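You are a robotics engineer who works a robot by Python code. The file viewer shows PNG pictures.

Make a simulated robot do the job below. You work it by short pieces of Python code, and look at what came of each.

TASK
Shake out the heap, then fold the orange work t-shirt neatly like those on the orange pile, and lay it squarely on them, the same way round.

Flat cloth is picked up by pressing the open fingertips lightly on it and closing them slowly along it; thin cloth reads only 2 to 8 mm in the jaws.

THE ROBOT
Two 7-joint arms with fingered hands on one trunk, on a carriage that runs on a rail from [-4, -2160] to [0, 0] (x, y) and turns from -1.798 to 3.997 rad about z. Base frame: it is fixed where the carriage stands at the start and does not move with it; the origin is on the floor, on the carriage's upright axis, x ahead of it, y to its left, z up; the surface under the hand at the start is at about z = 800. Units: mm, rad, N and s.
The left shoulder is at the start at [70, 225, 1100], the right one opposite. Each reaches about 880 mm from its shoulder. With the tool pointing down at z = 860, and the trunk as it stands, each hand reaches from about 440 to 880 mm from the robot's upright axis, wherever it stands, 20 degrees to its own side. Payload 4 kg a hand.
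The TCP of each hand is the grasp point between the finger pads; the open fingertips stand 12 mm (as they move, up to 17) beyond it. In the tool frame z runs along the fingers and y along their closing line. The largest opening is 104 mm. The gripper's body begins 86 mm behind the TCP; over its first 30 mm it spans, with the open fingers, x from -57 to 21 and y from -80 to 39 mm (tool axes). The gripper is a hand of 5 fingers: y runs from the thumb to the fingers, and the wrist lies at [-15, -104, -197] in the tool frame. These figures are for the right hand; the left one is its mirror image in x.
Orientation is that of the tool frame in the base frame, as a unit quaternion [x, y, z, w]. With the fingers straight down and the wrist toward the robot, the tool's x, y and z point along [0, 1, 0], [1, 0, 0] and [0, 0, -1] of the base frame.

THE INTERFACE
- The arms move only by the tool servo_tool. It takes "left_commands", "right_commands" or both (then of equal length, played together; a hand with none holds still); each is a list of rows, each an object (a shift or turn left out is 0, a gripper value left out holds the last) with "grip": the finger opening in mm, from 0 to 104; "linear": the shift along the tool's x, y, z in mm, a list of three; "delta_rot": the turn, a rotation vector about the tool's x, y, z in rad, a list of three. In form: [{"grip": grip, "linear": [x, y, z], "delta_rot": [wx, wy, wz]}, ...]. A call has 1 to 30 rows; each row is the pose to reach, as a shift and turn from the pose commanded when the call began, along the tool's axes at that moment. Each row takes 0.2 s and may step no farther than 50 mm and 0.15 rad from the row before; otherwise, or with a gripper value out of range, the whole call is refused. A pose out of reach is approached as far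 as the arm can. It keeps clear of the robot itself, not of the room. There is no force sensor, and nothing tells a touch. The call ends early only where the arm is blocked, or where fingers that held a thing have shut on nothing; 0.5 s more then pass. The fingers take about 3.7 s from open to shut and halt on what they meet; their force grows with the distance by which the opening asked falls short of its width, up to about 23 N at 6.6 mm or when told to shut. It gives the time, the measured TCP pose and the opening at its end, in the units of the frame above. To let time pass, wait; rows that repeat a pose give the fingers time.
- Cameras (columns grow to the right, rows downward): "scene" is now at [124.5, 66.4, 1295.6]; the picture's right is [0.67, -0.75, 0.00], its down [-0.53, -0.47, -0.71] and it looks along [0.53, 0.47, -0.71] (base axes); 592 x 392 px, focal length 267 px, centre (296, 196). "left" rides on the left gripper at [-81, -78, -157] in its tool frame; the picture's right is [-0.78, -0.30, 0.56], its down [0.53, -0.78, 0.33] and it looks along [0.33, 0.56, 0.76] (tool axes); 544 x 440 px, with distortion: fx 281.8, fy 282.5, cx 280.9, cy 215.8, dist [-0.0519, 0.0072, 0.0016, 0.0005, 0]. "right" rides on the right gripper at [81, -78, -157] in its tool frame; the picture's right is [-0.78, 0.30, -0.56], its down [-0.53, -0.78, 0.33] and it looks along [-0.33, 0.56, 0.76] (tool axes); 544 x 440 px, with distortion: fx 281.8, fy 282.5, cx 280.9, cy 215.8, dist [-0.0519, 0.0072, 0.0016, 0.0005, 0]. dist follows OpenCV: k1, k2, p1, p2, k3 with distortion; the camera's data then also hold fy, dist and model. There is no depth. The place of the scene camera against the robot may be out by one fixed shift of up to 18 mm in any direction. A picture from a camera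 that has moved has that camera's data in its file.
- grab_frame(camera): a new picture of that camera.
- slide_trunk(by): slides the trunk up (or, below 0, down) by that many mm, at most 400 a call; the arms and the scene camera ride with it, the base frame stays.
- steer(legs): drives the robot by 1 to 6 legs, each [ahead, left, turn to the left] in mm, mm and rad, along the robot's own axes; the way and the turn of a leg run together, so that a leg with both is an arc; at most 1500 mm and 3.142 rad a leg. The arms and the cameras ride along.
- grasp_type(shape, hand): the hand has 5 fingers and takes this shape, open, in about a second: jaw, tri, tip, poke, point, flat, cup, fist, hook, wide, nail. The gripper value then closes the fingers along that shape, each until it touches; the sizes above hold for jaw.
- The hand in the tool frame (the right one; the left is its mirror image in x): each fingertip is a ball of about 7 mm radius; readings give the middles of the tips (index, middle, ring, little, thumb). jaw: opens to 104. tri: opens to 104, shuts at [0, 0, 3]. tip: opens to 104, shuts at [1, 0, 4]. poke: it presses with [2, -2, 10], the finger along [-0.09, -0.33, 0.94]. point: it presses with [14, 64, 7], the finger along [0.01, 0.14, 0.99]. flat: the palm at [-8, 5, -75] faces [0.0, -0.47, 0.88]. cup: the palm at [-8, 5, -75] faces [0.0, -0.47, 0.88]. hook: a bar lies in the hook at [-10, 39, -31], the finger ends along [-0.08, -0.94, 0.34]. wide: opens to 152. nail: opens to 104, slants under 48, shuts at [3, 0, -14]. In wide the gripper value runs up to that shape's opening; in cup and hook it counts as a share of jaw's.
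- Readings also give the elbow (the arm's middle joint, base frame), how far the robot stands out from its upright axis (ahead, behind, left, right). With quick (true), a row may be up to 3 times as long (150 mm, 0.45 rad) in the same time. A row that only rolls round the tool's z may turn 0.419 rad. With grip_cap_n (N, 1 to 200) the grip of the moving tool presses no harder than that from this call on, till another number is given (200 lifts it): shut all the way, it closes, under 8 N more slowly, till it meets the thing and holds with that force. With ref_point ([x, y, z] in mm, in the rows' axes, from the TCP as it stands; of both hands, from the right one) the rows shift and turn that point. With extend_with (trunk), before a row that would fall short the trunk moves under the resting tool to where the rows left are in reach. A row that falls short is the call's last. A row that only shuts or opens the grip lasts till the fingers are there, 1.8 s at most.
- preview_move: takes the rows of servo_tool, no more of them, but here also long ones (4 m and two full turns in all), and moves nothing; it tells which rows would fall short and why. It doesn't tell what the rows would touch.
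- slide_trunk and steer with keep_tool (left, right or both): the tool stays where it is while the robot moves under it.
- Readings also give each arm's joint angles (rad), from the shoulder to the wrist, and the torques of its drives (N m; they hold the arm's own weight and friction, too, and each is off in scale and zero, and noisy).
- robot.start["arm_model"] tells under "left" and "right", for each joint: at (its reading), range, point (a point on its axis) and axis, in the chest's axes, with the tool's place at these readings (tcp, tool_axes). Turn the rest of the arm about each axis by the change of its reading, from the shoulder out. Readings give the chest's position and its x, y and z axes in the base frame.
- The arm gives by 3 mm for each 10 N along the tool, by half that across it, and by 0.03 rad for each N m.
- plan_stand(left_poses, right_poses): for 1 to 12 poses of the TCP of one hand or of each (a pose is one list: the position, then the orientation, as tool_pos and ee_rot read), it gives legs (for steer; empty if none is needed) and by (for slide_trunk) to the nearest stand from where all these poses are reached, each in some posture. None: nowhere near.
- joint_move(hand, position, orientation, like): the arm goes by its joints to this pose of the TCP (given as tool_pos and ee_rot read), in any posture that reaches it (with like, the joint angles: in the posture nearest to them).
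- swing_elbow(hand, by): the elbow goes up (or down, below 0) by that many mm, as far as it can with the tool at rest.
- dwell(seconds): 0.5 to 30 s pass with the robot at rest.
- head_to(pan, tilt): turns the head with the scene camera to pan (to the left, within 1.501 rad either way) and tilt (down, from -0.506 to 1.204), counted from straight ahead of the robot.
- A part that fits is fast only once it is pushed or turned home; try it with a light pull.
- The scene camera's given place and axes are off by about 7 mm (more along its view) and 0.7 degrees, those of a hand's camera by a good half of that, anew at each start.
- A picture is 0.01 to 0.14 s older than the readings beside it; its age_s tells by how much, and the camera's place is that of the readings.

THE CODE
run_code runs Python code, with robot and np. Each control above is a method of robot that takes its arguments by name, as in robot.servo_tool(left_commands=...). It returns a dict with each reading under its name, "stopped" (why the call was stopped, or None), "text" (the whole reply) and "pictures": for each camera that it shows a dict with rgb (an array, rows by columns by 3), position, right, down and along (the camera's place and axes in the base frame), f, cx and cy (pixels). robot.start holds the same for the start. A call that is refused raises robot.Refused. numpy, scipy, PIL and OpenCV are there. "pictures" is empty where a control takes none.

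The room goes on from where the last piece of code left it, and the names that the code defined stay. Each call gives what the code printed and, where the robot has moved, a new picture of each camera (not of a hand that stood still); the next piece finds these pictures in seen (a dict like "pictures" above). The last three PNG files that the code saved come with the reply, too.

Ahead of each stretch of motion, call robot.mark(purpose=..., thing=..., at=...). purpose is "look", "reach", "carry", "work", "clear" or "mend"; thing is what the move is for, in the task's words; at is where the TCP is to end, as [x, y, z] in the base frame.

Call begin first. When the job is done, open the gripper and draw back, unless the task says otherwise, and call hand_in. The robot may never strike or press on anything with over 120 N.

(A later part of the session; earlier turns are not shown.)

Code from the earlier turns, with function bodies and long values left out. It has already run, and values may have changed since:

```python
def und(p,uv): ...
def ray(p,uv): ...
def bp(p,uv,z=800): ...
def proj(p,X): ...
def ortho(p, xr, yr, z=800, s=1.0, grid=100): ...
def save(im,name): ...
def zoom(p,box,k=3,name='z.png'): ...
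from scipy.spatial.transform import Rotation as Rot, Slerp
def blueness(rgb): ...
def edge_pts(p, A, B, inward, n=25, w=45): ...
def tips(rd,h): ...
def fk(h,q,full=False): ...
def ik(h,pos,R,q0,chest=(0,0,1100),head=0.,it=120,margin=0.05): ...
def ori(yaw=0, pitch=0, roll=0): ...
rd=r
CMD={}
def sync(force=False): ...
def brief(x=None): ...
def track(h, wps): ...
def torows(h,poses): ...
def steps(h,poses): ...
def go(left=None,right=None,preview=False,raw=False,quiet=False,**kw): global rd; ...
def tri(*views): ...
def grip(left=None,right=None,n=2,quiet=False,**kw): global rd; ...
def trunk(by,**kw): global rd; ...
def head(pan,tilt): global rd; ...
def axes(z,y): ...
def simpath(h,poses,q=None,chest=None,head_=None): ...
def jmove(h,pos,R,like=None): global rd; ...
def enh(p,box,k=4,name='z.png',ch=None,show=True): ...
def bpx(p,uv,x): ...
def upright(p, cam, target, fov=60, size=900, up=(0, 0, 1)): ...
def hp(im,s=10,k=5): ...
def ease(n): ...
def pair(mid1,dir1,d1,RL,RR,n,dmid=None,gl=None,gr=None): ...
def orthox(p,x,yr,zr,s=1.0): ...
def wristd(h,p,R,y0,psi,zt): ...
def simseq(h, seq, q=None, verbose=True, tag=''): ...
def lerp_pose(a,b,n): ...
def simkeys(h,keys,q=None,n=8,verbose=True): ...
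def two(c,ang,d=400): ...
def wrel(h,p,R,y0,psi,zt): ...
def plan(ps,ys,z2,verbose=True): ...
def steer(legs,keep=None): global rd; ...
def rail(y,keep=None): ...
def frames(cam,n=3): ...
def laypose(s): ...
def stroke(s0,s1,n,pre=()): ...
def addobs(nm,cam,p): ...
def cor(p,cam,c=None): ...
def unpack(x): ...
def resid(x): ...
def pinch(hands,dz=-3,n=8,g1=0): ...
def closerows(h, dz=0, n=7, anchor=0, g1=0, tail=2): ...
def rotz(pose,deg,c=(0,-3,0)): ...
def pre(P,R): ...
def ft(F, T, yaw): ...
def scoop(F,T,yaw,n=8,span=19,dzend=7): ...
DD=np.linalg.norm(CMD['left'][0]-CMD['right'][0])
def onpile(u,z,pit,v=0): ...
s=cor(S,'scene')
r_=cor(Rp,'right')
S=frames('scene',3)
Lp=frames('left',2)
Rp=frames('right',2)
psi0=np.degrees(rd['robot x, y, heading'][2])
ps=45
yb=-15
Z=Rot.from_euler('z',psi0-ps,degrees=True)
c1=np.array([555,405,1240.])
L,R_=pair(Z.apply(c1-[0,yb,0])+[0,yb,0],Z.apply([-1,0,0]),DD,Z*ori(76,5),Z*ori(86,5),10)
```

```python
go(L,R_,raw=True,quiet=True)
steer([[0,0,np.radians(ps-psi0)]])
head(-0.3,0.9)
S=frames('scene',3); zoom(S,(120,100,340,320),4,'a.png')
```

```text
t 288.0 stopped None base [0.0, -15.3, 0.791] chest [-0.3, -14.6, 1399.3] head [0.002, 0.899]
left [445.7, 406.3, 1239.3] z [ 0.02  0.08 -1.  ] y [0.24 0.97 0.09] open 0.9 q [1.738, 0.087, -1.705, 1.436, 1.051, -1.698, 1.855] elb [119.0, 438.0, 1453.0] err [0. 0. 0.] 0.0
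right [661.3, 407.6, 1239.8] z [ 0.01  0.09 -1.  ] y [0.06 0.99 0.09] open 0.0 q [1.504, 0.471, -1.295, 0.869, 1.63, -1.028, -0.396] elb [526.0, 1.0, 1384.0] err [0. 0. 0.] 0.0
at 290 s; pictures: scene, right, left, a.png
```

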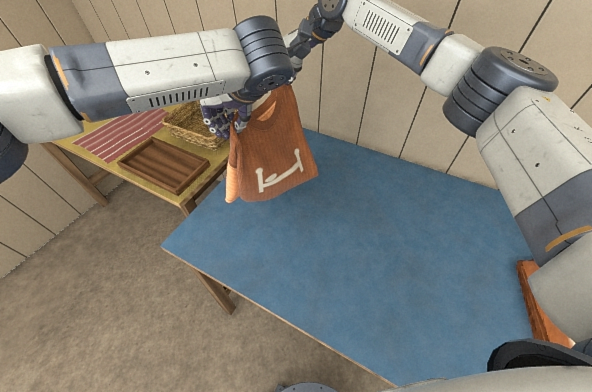

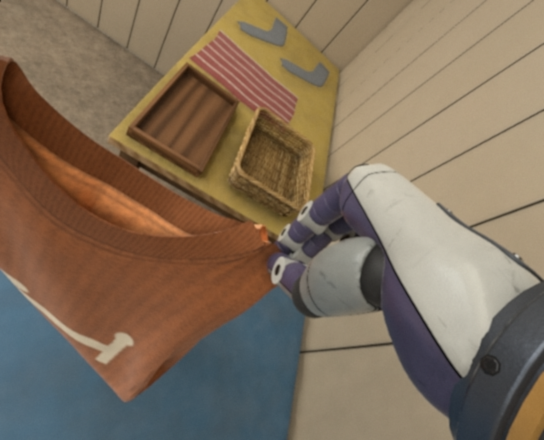

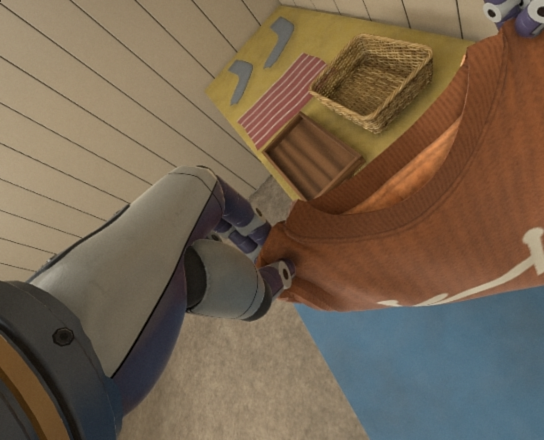

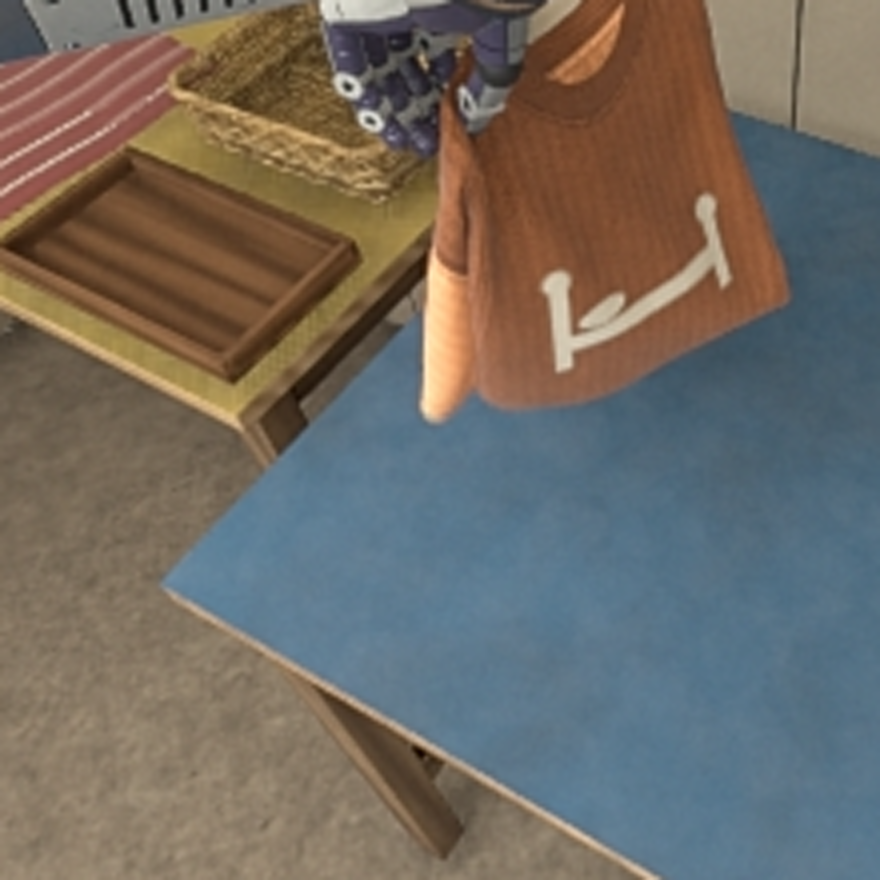

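```python
def P2(y,z,p,xc=555): return [xc-DD/2,y,z],ori(76,p),[xc+DD/2,y,z],ori(86,p)
a=P2(295,1040,12)
LW=[(3,[447,400,1180],None),(8,a[0],a[1])]; RW=[(3,[662,400,1180],None),(8,a[2],a[3])]
robot.mark(purpose="mend", thing="lay the t-shirt down again, hem half on top", at=[447,-100,830])
go(LW,RW,quiet=True)
rail(-175)
S=frames('scene',2); zoom(S,(120,100,400,340),4,'a.png')
```

```text
t 294.1 stopped None base [1.9, -176.2, 0.793] chest [0.2, -174.5, 1399.5] head [-0.302, 0.899]
left [447.8, 135.5, 1039.5] z [ 0.05  0.2  -0.98] y [0.23 0.95 0.21] open 1.2 q [1.213, -0.157, -1.754, 1.333, 0.508, -1.813, 2.077] elb [159.0, 202.0, 1279.0] err [0. 0. 0.] 0.0
right [662.7, 135.2, 1039.3] z [ 0.01  0.21 -0.98] y [0.07 0.98 0.21] open 0.0 q [1.04, 0.796, -1.244, 1.201, 1.712, -0.604, -0.611] elb [527.0, -289.0, 1278.0] err [0. 0. 0.] 0.0
at 294 s; pictures: scene, right, left, a.png
```

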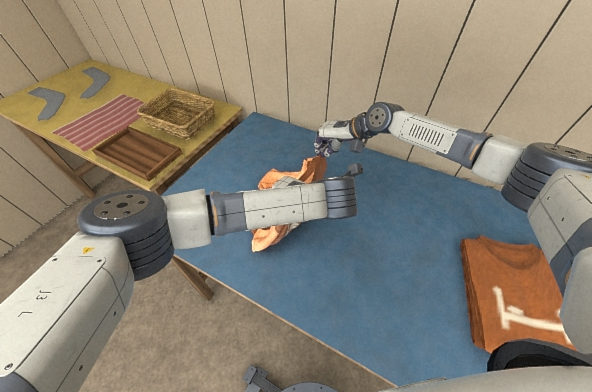

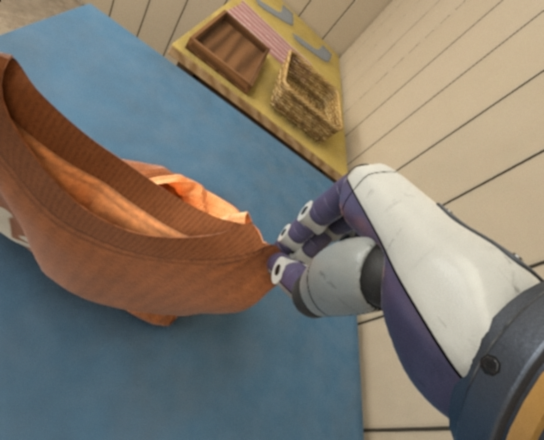

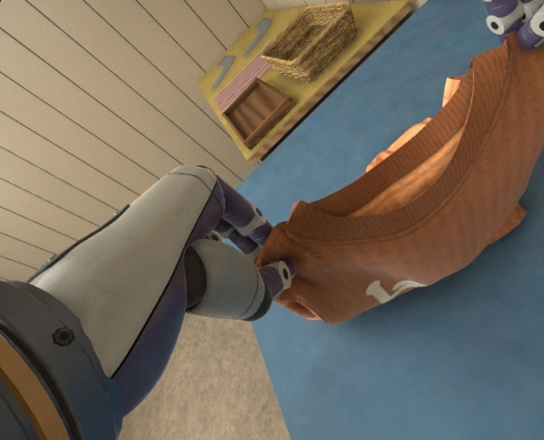

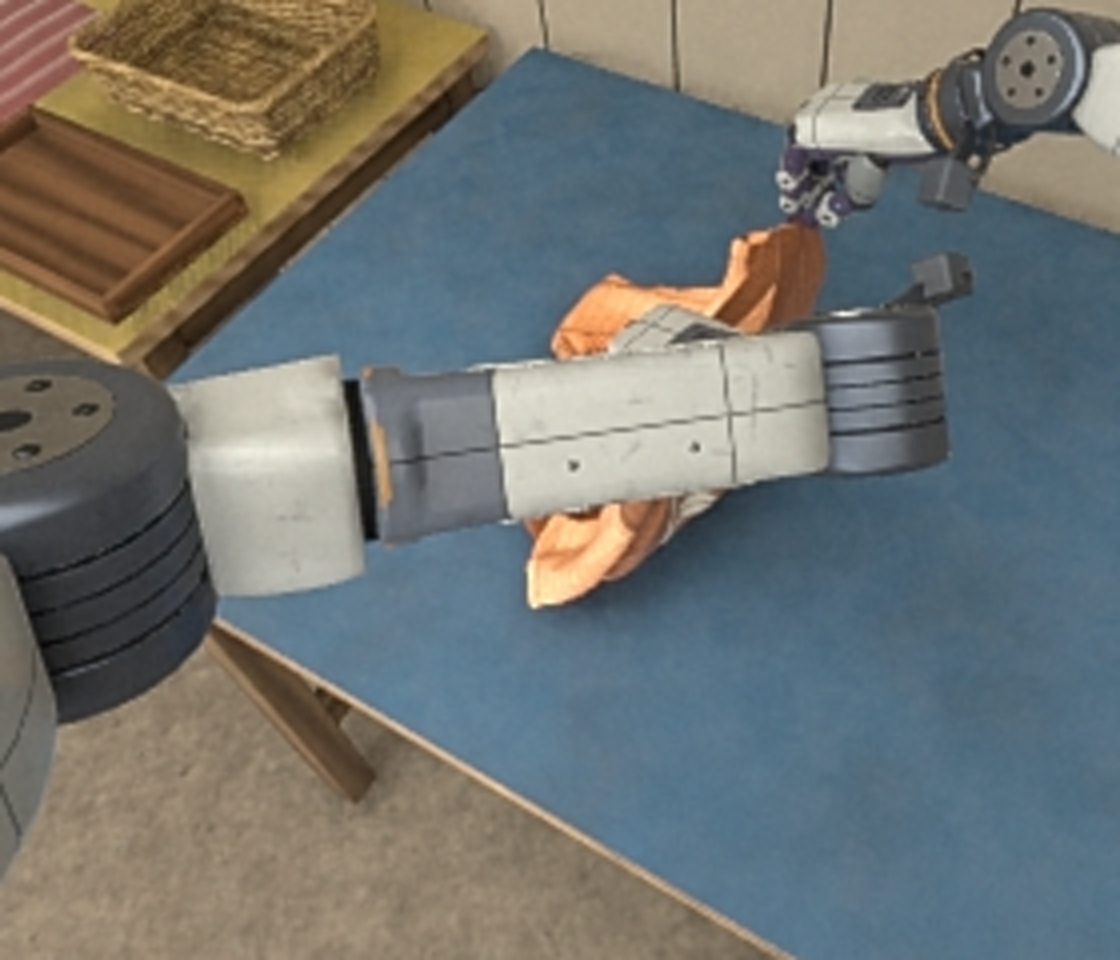

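```python
trunk(-100); rail(-315); trunk(-80); rail(-445)
pl,RL=CMD['left']; pr,RR=CMD['right']
LW=[(4,[447,pl[1]-6,826],ori(78,20))]; RW=[(4,[662,pr[1]-6,826],ori(86,22))]
x=go(LW,RW,preview=True)
if 'every row is in reach' in x['text']: go(LW,RW)
S=frames('scene',2); zoom(S,(100,100,400,340),4,'a.png')
```

```text
t 296.2 stopped None base [1.9, -176.3, 0.793] chest [-0.6, -175.9, 1299.6] head [-0.302, 0.899]
left [447.3, 134.7, 940.4] z [ 0.05  0.2  -0.98] y [0.23 0.95 0.21] open 1.2 q [1.215, -0.157, -1.756, 1.332, 0.51, -1.813, 2.077] elb [159.0, 202.0, 1180.0] err [0. 0. 0.] 0.0
right [662.4, 134.3, 940.4] z [ 0.01  0.21 -0.98] y [0.07 0.98 0.21] open 0.0 q [1.042, 0.796, -1.248, 1.201, 1.714, -0.604, -0.613] elb [527.0, -289.0, 1178.0] err [0. 0. 0.] 0.0
t 298.3 stopped None base [1.9, -313.7, 0.792] chest [-0.7, -312.7, 1299.6] head [-0.302, 0.899]
left [447.7, -3.6, 939.4] z [ 0.05  0.2  -0.98] y [0.24 0.95 0.21] open 1.2 q [1.213, -0.159, -1.756, 1.332, 0.51, -1.812, 2.077] elb [159.0, 63.0, 1180.0] err [0. 0. 0.] 0.0
right [662.7, -4.2, 939.3] z [ 0.01  0.21 -0.98] y [0.07 0.98 0.21] open 0.0 q [1.042, 0.796, -1.246, 1.199, 1.714, -0.604, -0.613] elb [526.0, -429.0, 1178.0] err [0. 0. 0.] 0.0
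t 300.0 stopped None base [1.9, -313.8, 0.792] chest [-1.4, -314.2, 1220.6] head [-0.302, 0.899]
left [447.3, -4.7, 860.6] z [ 0.05  0.2  -0.98] y [0.24 0.95 0.21] open 1.2 q [1.211, -0.159, -1.754, 1.33, 0.506, -1.812, 2.075] elb [159.0, 63.0, 1100.0] err [0. 0. 0.] 0.0
right [662.6, -5.4, 860.5] z [ 0.01  0.21 -0.98] y [0.07 0.98 0.21] open 0.0 q [1.038, 0.794, -1.243, 1.197, 1.714, -0.606, -0.616] elb [526.0, -428.0, 1098.0] err [0. 0. 0.] 0.0
t 302.1 stopped None base [1.3, -446.4, 0.79] chest [-0.6, -444.1, 1220.6] head [-0.302, 0.899]
left [447.9, -135.1, 859.6] z [ 0.05  0.2  -0.98] y [0.24 0.95 0.21] open 1.2 q [1.21, -0.159, -1.754, 1.33, 0.506, -1.812, 2.077] elb [159.0, -68.0, 1100.0] err [0. 0. 0.] 0.0
right [663.1, -135.5, 859.3] z [ 0.01  0.21 -0.98] y [0.07 0.98 0.21] open 0.0 q [1.037, 0.794, -1.243, 1.196, 1.714, -0.604, -0.618] elb [526.0, -559.0, 1098.0] err [0. 0. 0.] 0.0
left max step [10.456  0.044]
right max step [10.368  0.054]
every row is in reach
left fingertips at the last pose, as now bent (base frame): [[452.0, -129.0, 825.0], [438.0, -132.0, 825.0], [420.0, -132.0, 826.0], [406.0, -133.0, 839.0], [447.0, -140.0, 826.0]]
right fingertips at the last pose, as now bent (base frame): [[662.0, -126.0, 826.0], [672.0, -144.0, 826.0], [689.0, -143.0, 826.0], [705.0, -147.0, 838.0], [661.0, -140.0, 828.0]]
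t 303.5 stopped None base [1.3, -446.6, 0.79] chest [-0.7, -445.1, 1220.8] head [-0.302, 0.899]
left [446.6, -141.6, 826.7] z [ 0.07  0.33 -0.94] y [0.2  0.92 0.34] open 1.2 q [1.066, -0.23, -1.775, 1.201, 0.276, -1.864, 2.08] elb [158.0, -104.0, 1059.0] err [-0.4 -0.5  0.7] 0.003
right [662.0, -142.5, 826.4] z [ 0.02  0.38 -0.93] y [0.06 0.92 0.38] open 0.0 q [0.815, 0.78, -1.038, 1.161, 1.957, -0.489, -1.004] elb [504.0, -578.0, 1054.0] err [ 0.  -1.   0.4] 0.003
at 304 s; pictures: scene, right, left, a.png
```

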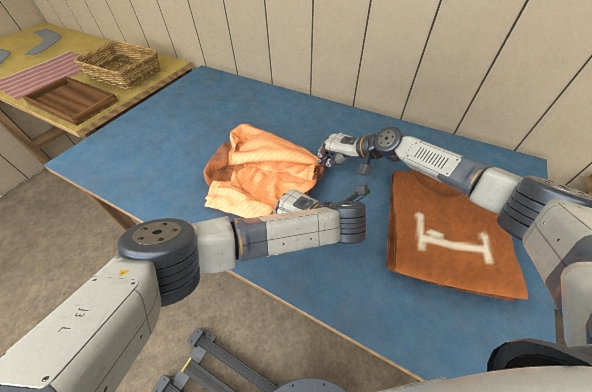

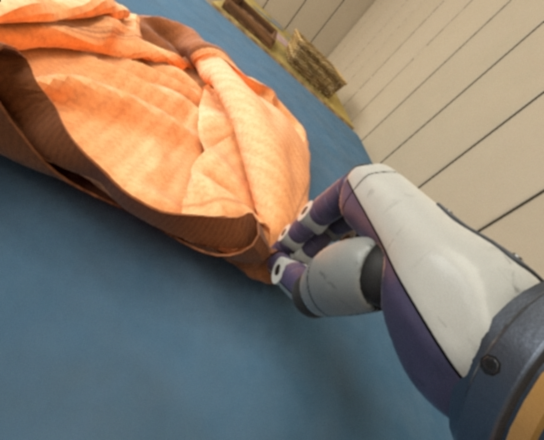

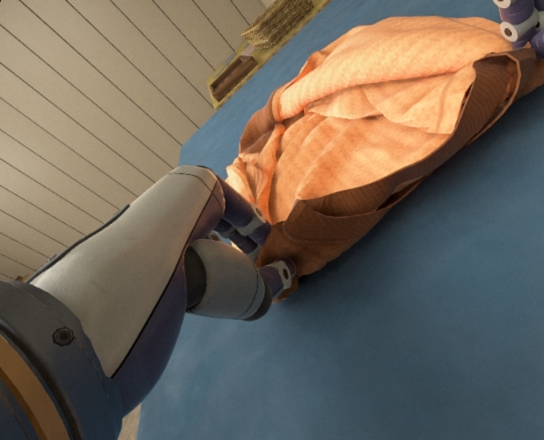

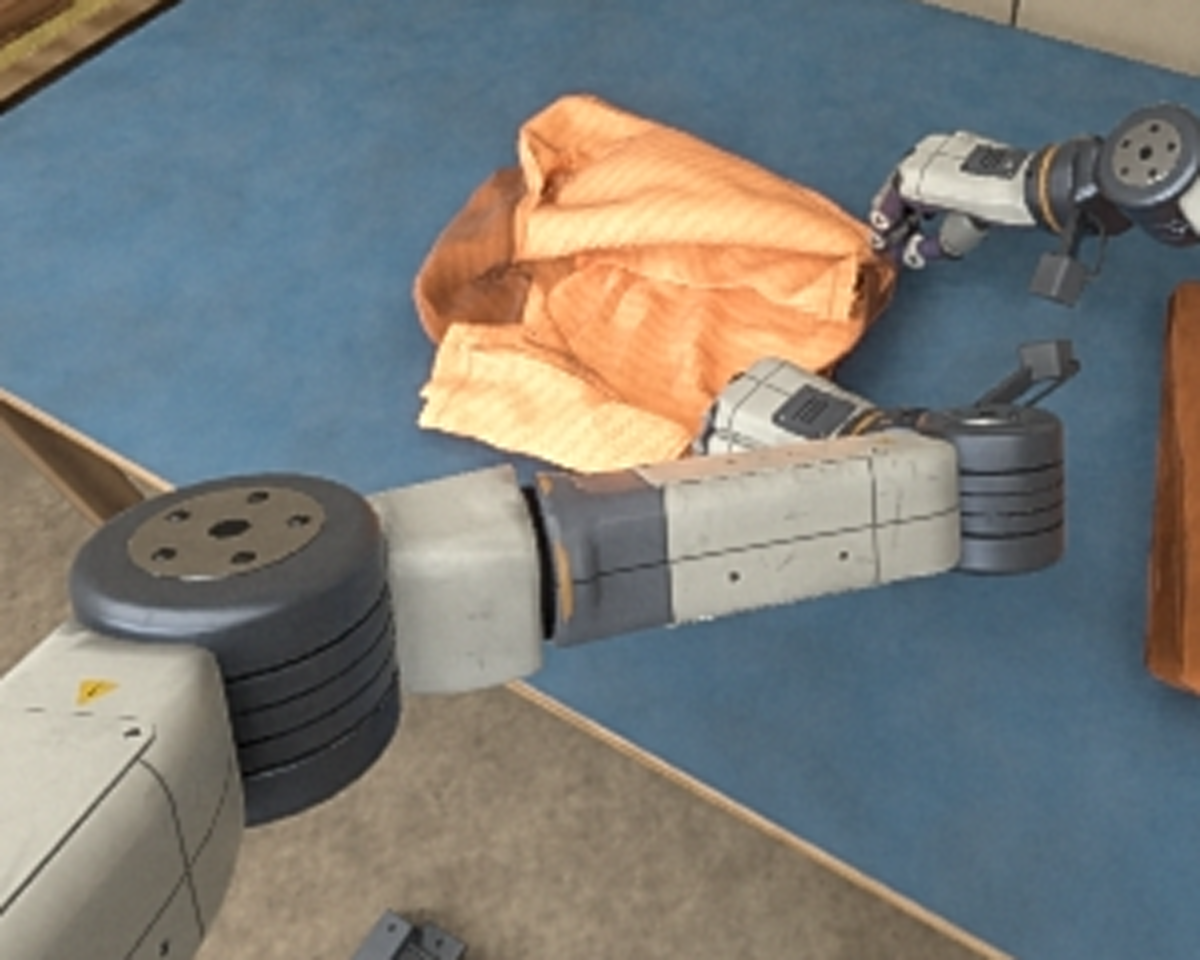

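```python
robot.mark(purpose="clear", thing="let go of the t-shirt", at=[330,60,1050])
grip(left=28,right=28,n=1,quiet=True)
LW=[(3,[446,-172,850],ori(78,18),34),(7,[425,-150,960],ori(65,10),44),(15,[300,130,1060],ori(35,0),50)]; RW=[(3,[662,-175,850],ori(86,20),34),(13,[640,-200,1040],ori(60,0),50)]
x=go(LW,RW,preview=True)
if 'every row is in reach' in x['text']:
    go(LW,RW)
    Lp=frames('left',2); Rp=frames('right',2); l=cor(Lp,'left'); r_=cor(Rp,'right'); S=frames('scene',3); s=cor(S,'scene')
    save(ortho(s,(300,780),(-230,250),z=820,s=2.2,grid=50),'a.png');save(ortho(r_,(300,780),(-230,250),z=820,s=2.2,grid=50),'b.png');save(ortho(l,(300,780),(-230,250),z=820,s=2.2,grid=50),'c.png')
```

```text
left max step [50.017  0.082]
right max step [23.602  0.072]
every row is in reach
left fingertips at the last pose, as now bent (base frame): [[320.0, 137.0, 1056.0], [310.0, 151.0, 1056.0], [301.0, 165.0, 1059.0], [294.0, 177.0, 1072.0], [282.0, 117.0, 1057.0]]
right fingertips at the last pose, as now bent (base frame): [[645.0, -181.0, 1037.0], [661.0, -187.0, 1037.0], [673.0, -198.0, 1040.0], [688.0, -204.0, 1052.0], [634.0, -209.0, 1040.0]]
Traceback (most recent call last):
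  File "code100", line 7, in <module>
    go(LW,RW)
    ~~^^^^^^^
  File "code6", line 83, in go
    elif s[0]>lim[0] or s[1]>lim[1]: raise Exception(f'{h} step {s}')
                                     ^^^^^^^^^^^^^^^^^^^^^^^^^^^^^^^^
Exception: left step (np.float64(50.017414027695686), 0.08244054811488973)
at 305 s; pictures: scene, right, left
```

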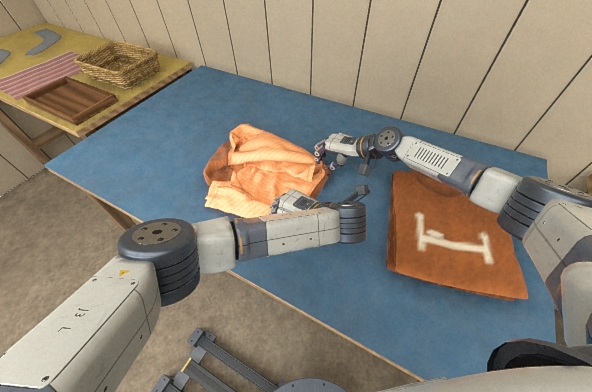

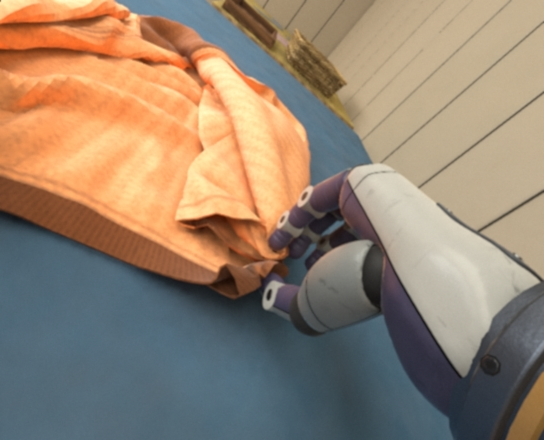

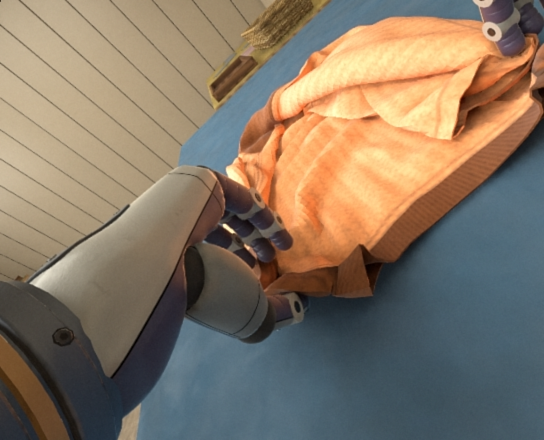

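```python
LW=[(3,[446,-172,850],ori(78,18),34),(7,[425,-150,960],ori(65,10),44),(17,[300,130,1060],ori(35,0),50)]
go(LW,RW)
Lp=frames('left',2); Rp=frames('right',2); l=cor(Lp,'left'); r_=cor(Rp,'right'); S=frames('scene',3); s=cor(S,'scene')
save(ortho(s,(300,780),(-230,250),z=820,s=2.2,grid=50),'a.png');save(ortho(r_,(300,780),(-230,250),z=820,s=2.2,grid=50),'b.png');save(ortho(l,(300,780),(-230,250),z=820,s=2.2,grid=50),'c.png')
```

```text
t 309.4 stopped None base [1.3, -446.6, 0.79] chest [-0.5, -445.1, 1219.9] head [-0.302, 0.899]
left [299.9, 129.2, 1060.5] z [ 0.  0. -1.] y [0.82 0.57 0.  ] open 49.5 q [1.398, 0.82, -1.227, 1.768, 1.061, -1.316, 0.744] elb [-107.0, 102.0, 1184.0] err [-0.1 -0.8  0.5] 0.005
right [640.1, -201.5, 1040.1] z [ 0.  0. -1.] y [0.5  0.86 0.  ] open 49.2 q [1.391, 1.011, -1.276, 1.693, 1.225, -1.129, 0.447] elb [543.0, -612.0, 1190.0] err [ 0.1 -1.5  0.1] 0.005
at 309 s; pictures: scene, right, left, a.png, b.png, c.png
```

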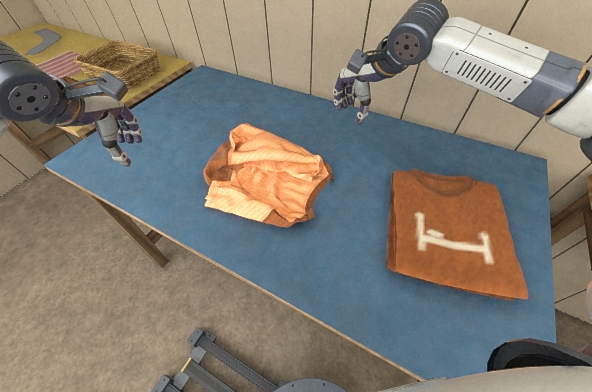

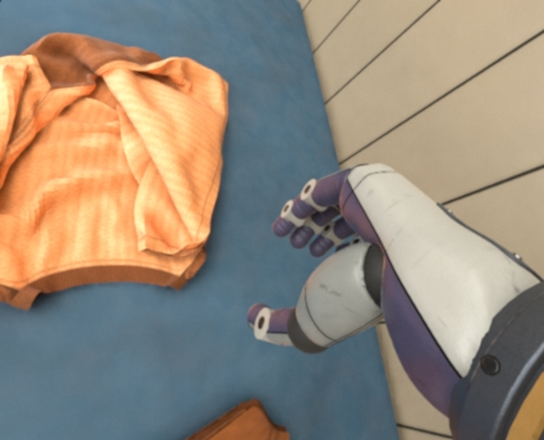

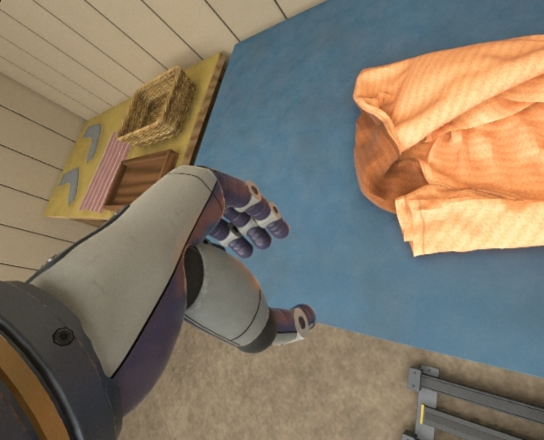

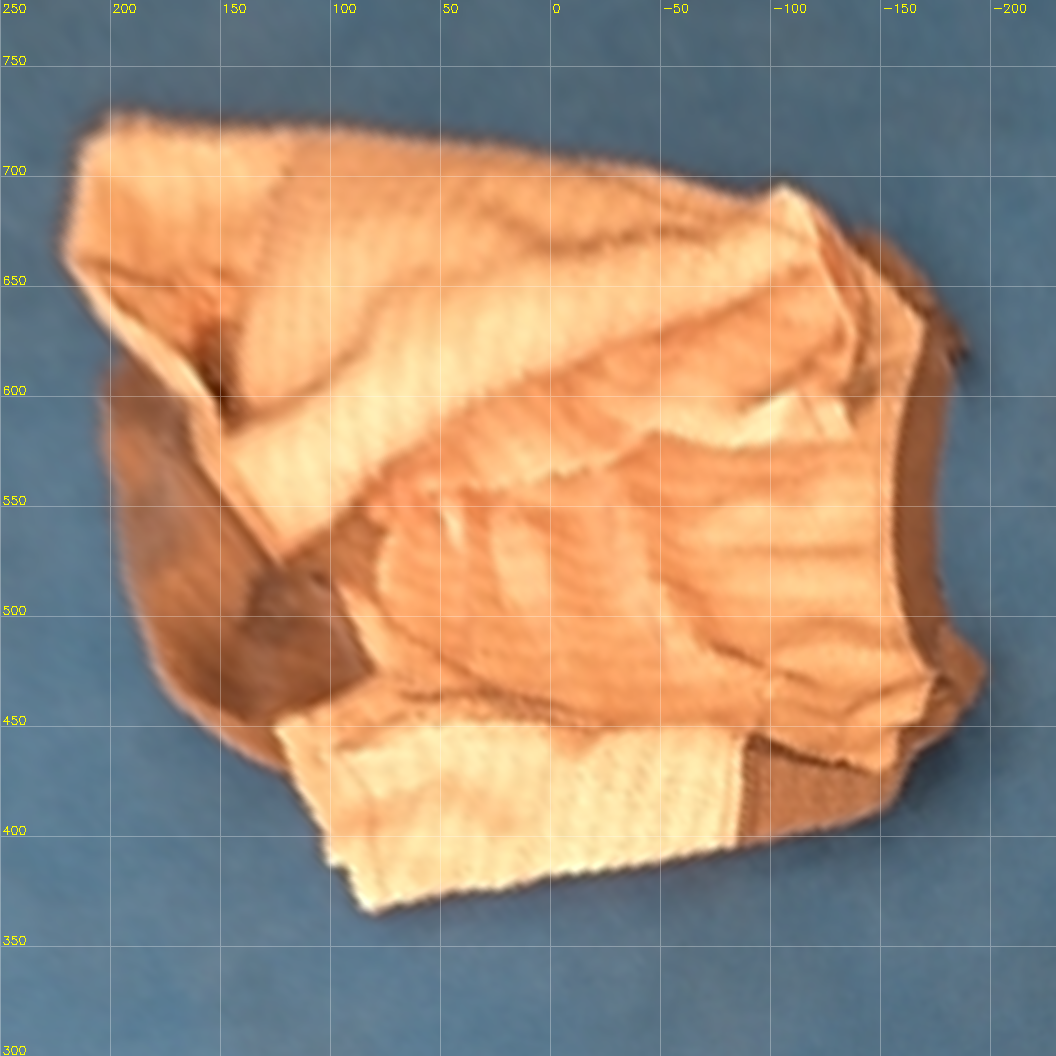

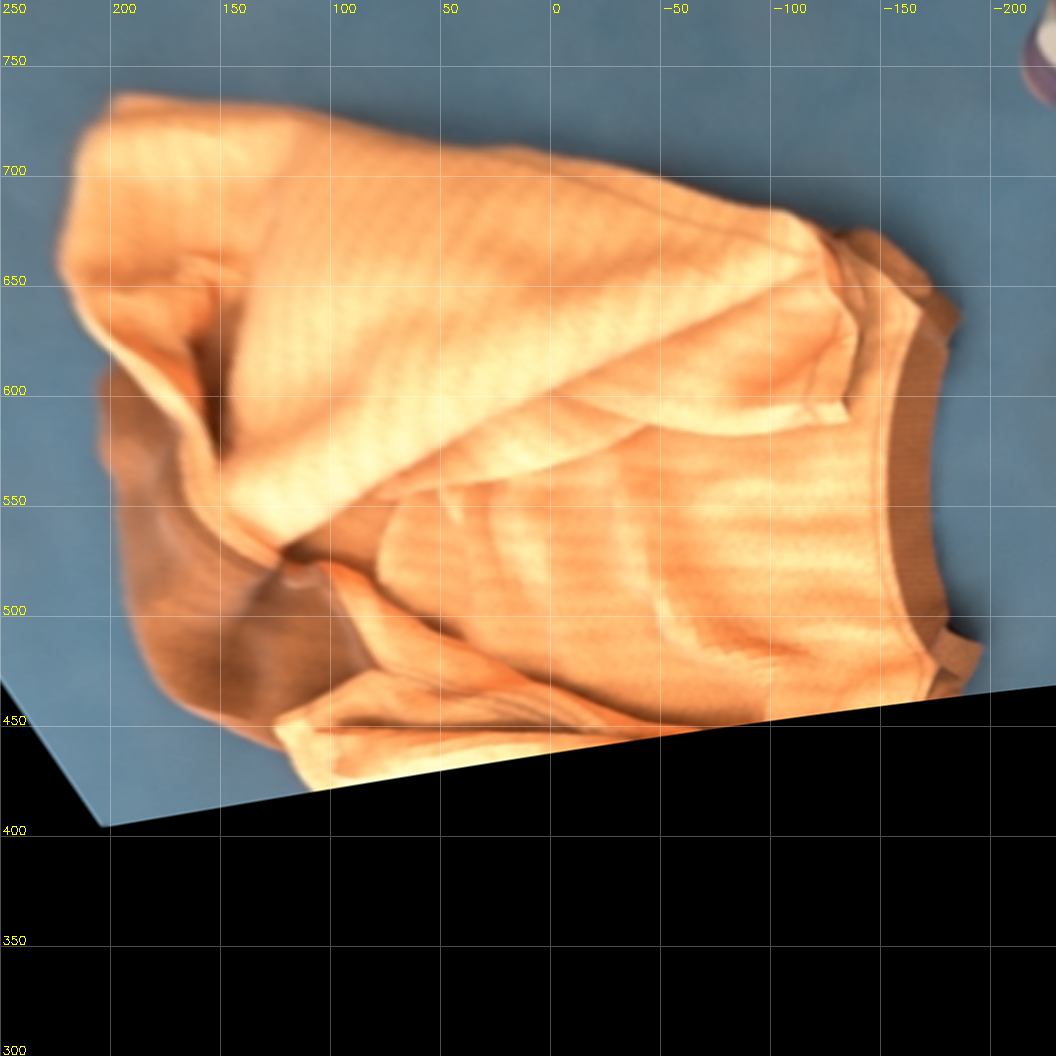

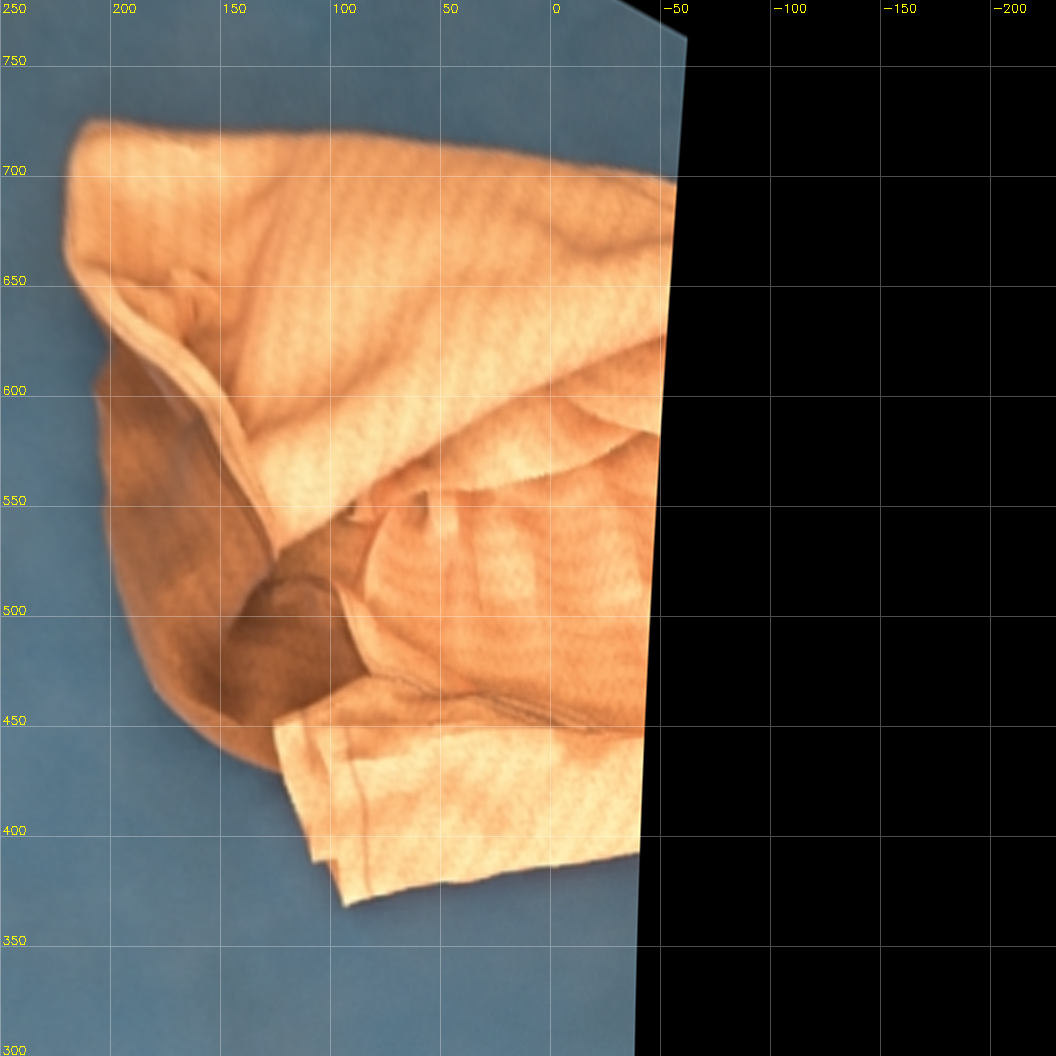

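```python
robot.mark(purpose="mend", thing="hem corners, to open the t-shirt out again", at=[712,192,815])
x0,yb,a=rd['robot x, y, heading']; a2=np.radians(8); d=-3-yb
steer([[0,0,a2-a],[d*np.sin(a2),d*np.cos(a2),0]])
head(-0.08,0.85)
Lp=frames('left',2); Rp=frames('right',2); l=cor(Lp,'left'); r2=cor(Rp,'right'); S=frames('scene',3); s2=cor(S,'scene')
save(np.hstack([ortho(p,(520,720),(-200,-30),z=818,s=3,grid=50) for p in (r_,r2,s2)]),'a.png')
save(np.hstack([ortho(p,(600,780),(80,250),z=812,s=3,grid=50) for p in (r_,l,s2)]),'b.png')
```

```text
t 314.0 stopped None base [-0.0, -1.8, 0.139] chest [0.0, -2.5, 1219.9] head [-0.302, 0.899]
left [587.8, 270.9, 1061.0] z [ 0.  0. -1.] y [ 1.   -0.04  0.  ] open 49.7 q [1.398, 0.82, -1.227, 1.768, 1.059, -1.318, 0.745] elb [248.0, 498.0, 1184.0] err [0. 0. 0.] 0.0
right [656.9, -198.5, 1040.1] z [ 0.  0. -1.] y [0.92 0.38 0.  ] open 49.2 q [1.391, 1.011, -1.276, 1.693, 1.225, -1.129, 0.447] elb [330.0, -463.0, 1190.0] err [0. 0. 0.] 0.0
at 315 s; pictures: scene, right, left, a.png, b.png
```

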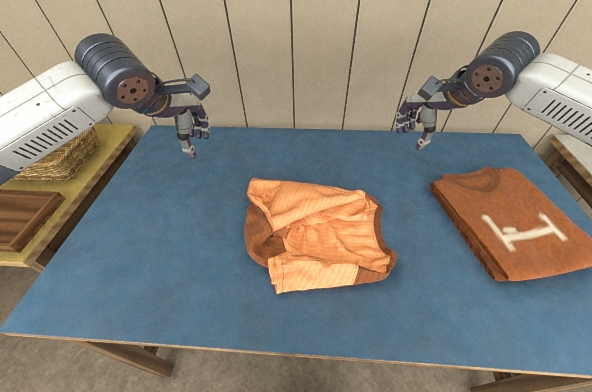

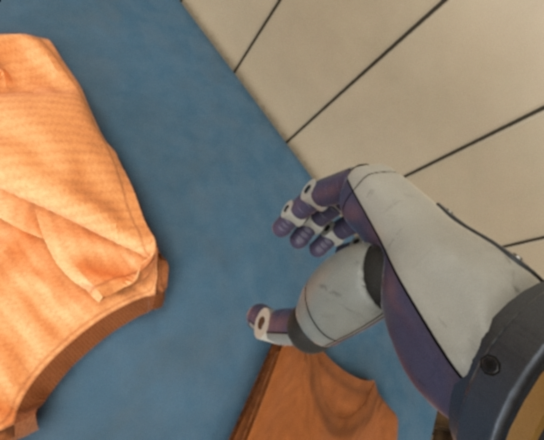

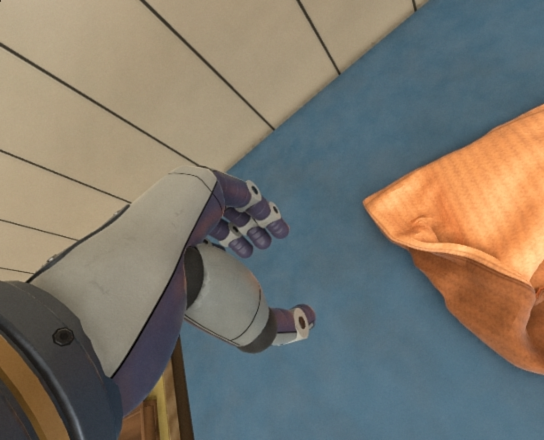

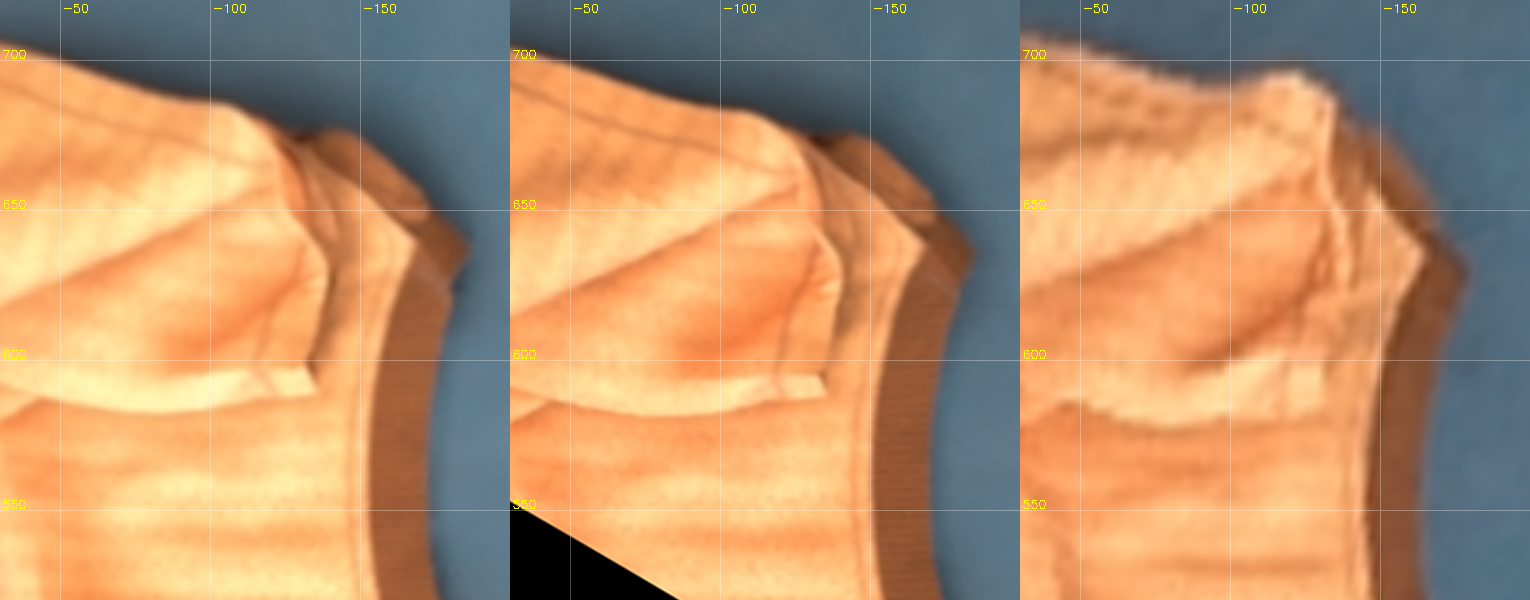

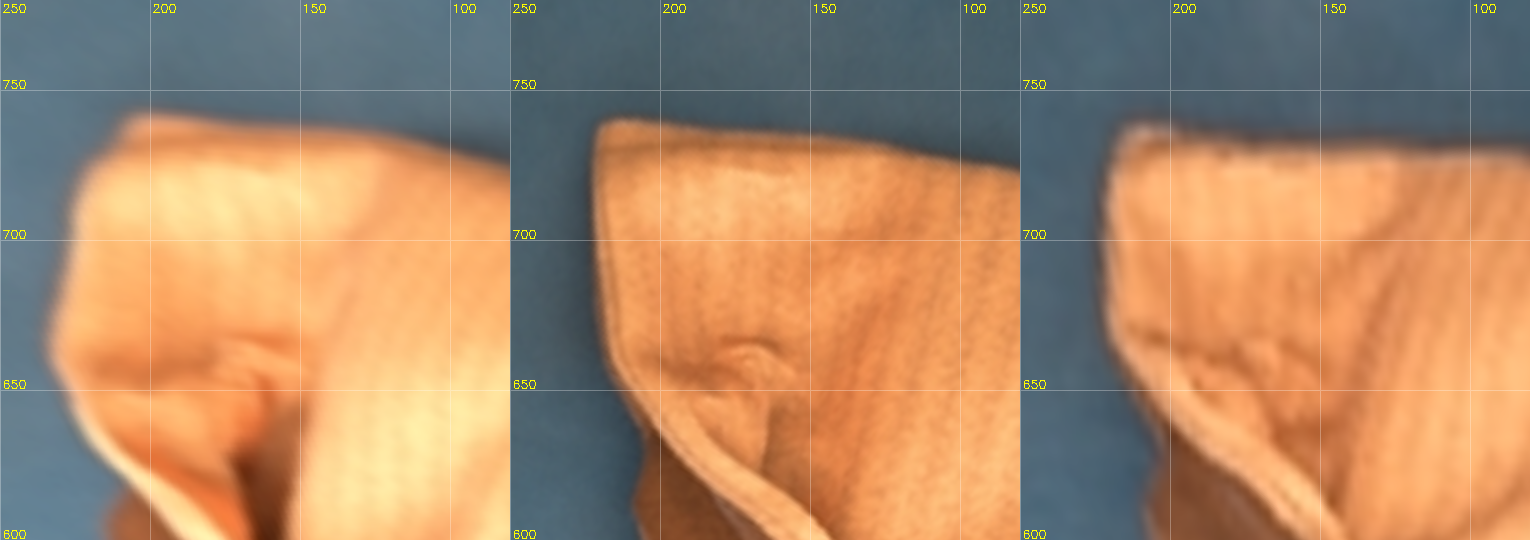

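```python
import inspect
sync(True)
print(brief())
```

```text
t 315.2 stopped None base [-0.5, 0.1, 0.137] chest [0.2, -0.4, 1219.8] head [-0.08, 0.848]
left [588.0, 273.0, 1060.5] z [ 0.01 -0.   -1.  ] y [ 1.   -0.04  0.01] open 49.7 q [1.398, 0.82, -1.227, 1.768, 1.059, -1.318, 0.745] elb [248.0, 499.0, 1184.0] err [0. 0. 0.] 0.0
right [657.1, -196.3, 1040.2] z [ 0.  0. -1.] y [0.92 0.38 0.  ] open 49.2 q [1.391, 1.011, -1.276, 1.693, 1.225, -1.129, 0.447] elb [330.0, -463.0, 1190.0] err [0. 0. 0.] 0.0
None
at 315 s; pictures: none, as the robot has not moved
```

```python
ps=frames('scene',3)
print(type(ps))
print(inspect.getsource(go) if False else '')
p=ps
im=ortho(cor(p,'scene') if False else p,(250,1040),(-700,700),z=803,s=0.8,grid=100)
save(im,'s_ortho.png')
save(p['rgb'],'s_raw.png')
```

```text
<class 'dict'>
at 315 s; pictures: s_ortho.png, s_raw.png
```

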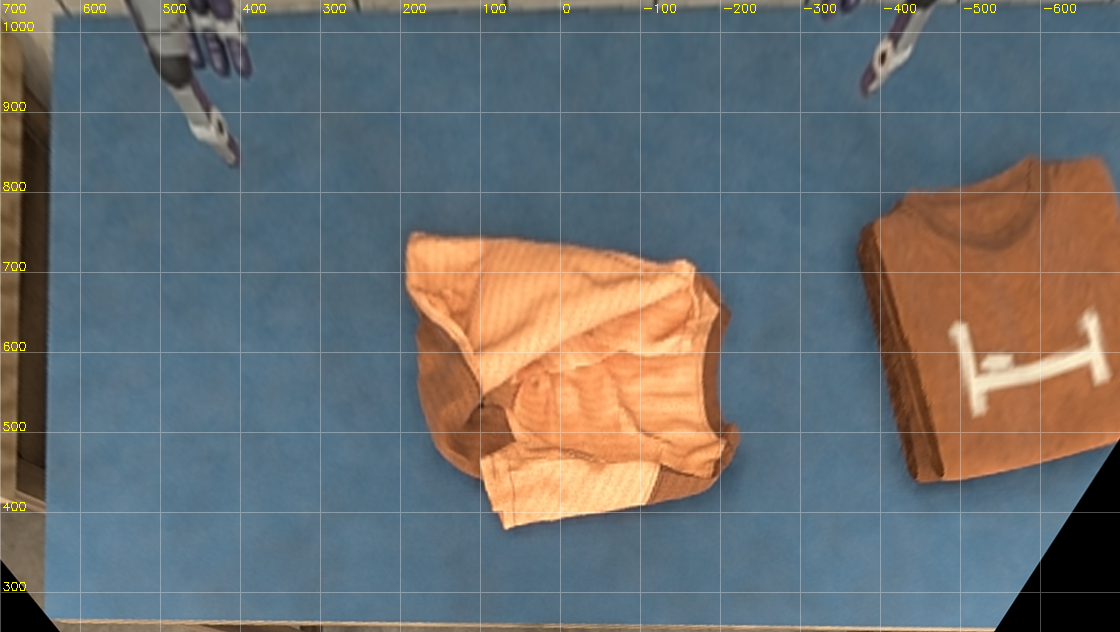

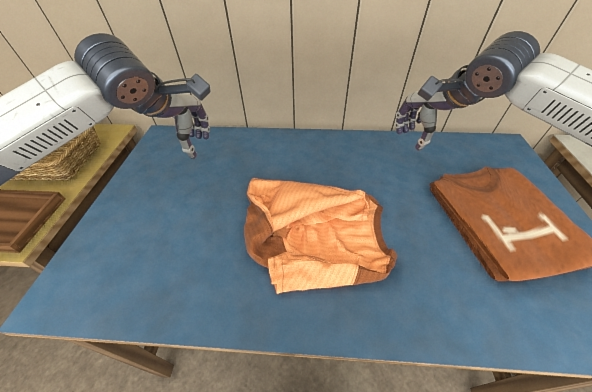

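```python
ps=cor(frames('scene',3),'scene')
save(ortho(ps,(300,850),(-300,330),z=805,s=1.6,grid=50),'s_ortho.png')
pl=cor(frames('left',3),'left'); pr=cor(frames('right',3),'right')
save(ortho(pl,(300,850),(-300,330),z=805,s=1.6,grid=50),'l_ortho.png')
save(ortho(pr,(300,850),(-300,330),z=805,s=1.6,grid=50),'r_ortho.png')
```

```text
at 315 s; pictures: s_ortho.png, l_ortho.png, r_ortho.png
```

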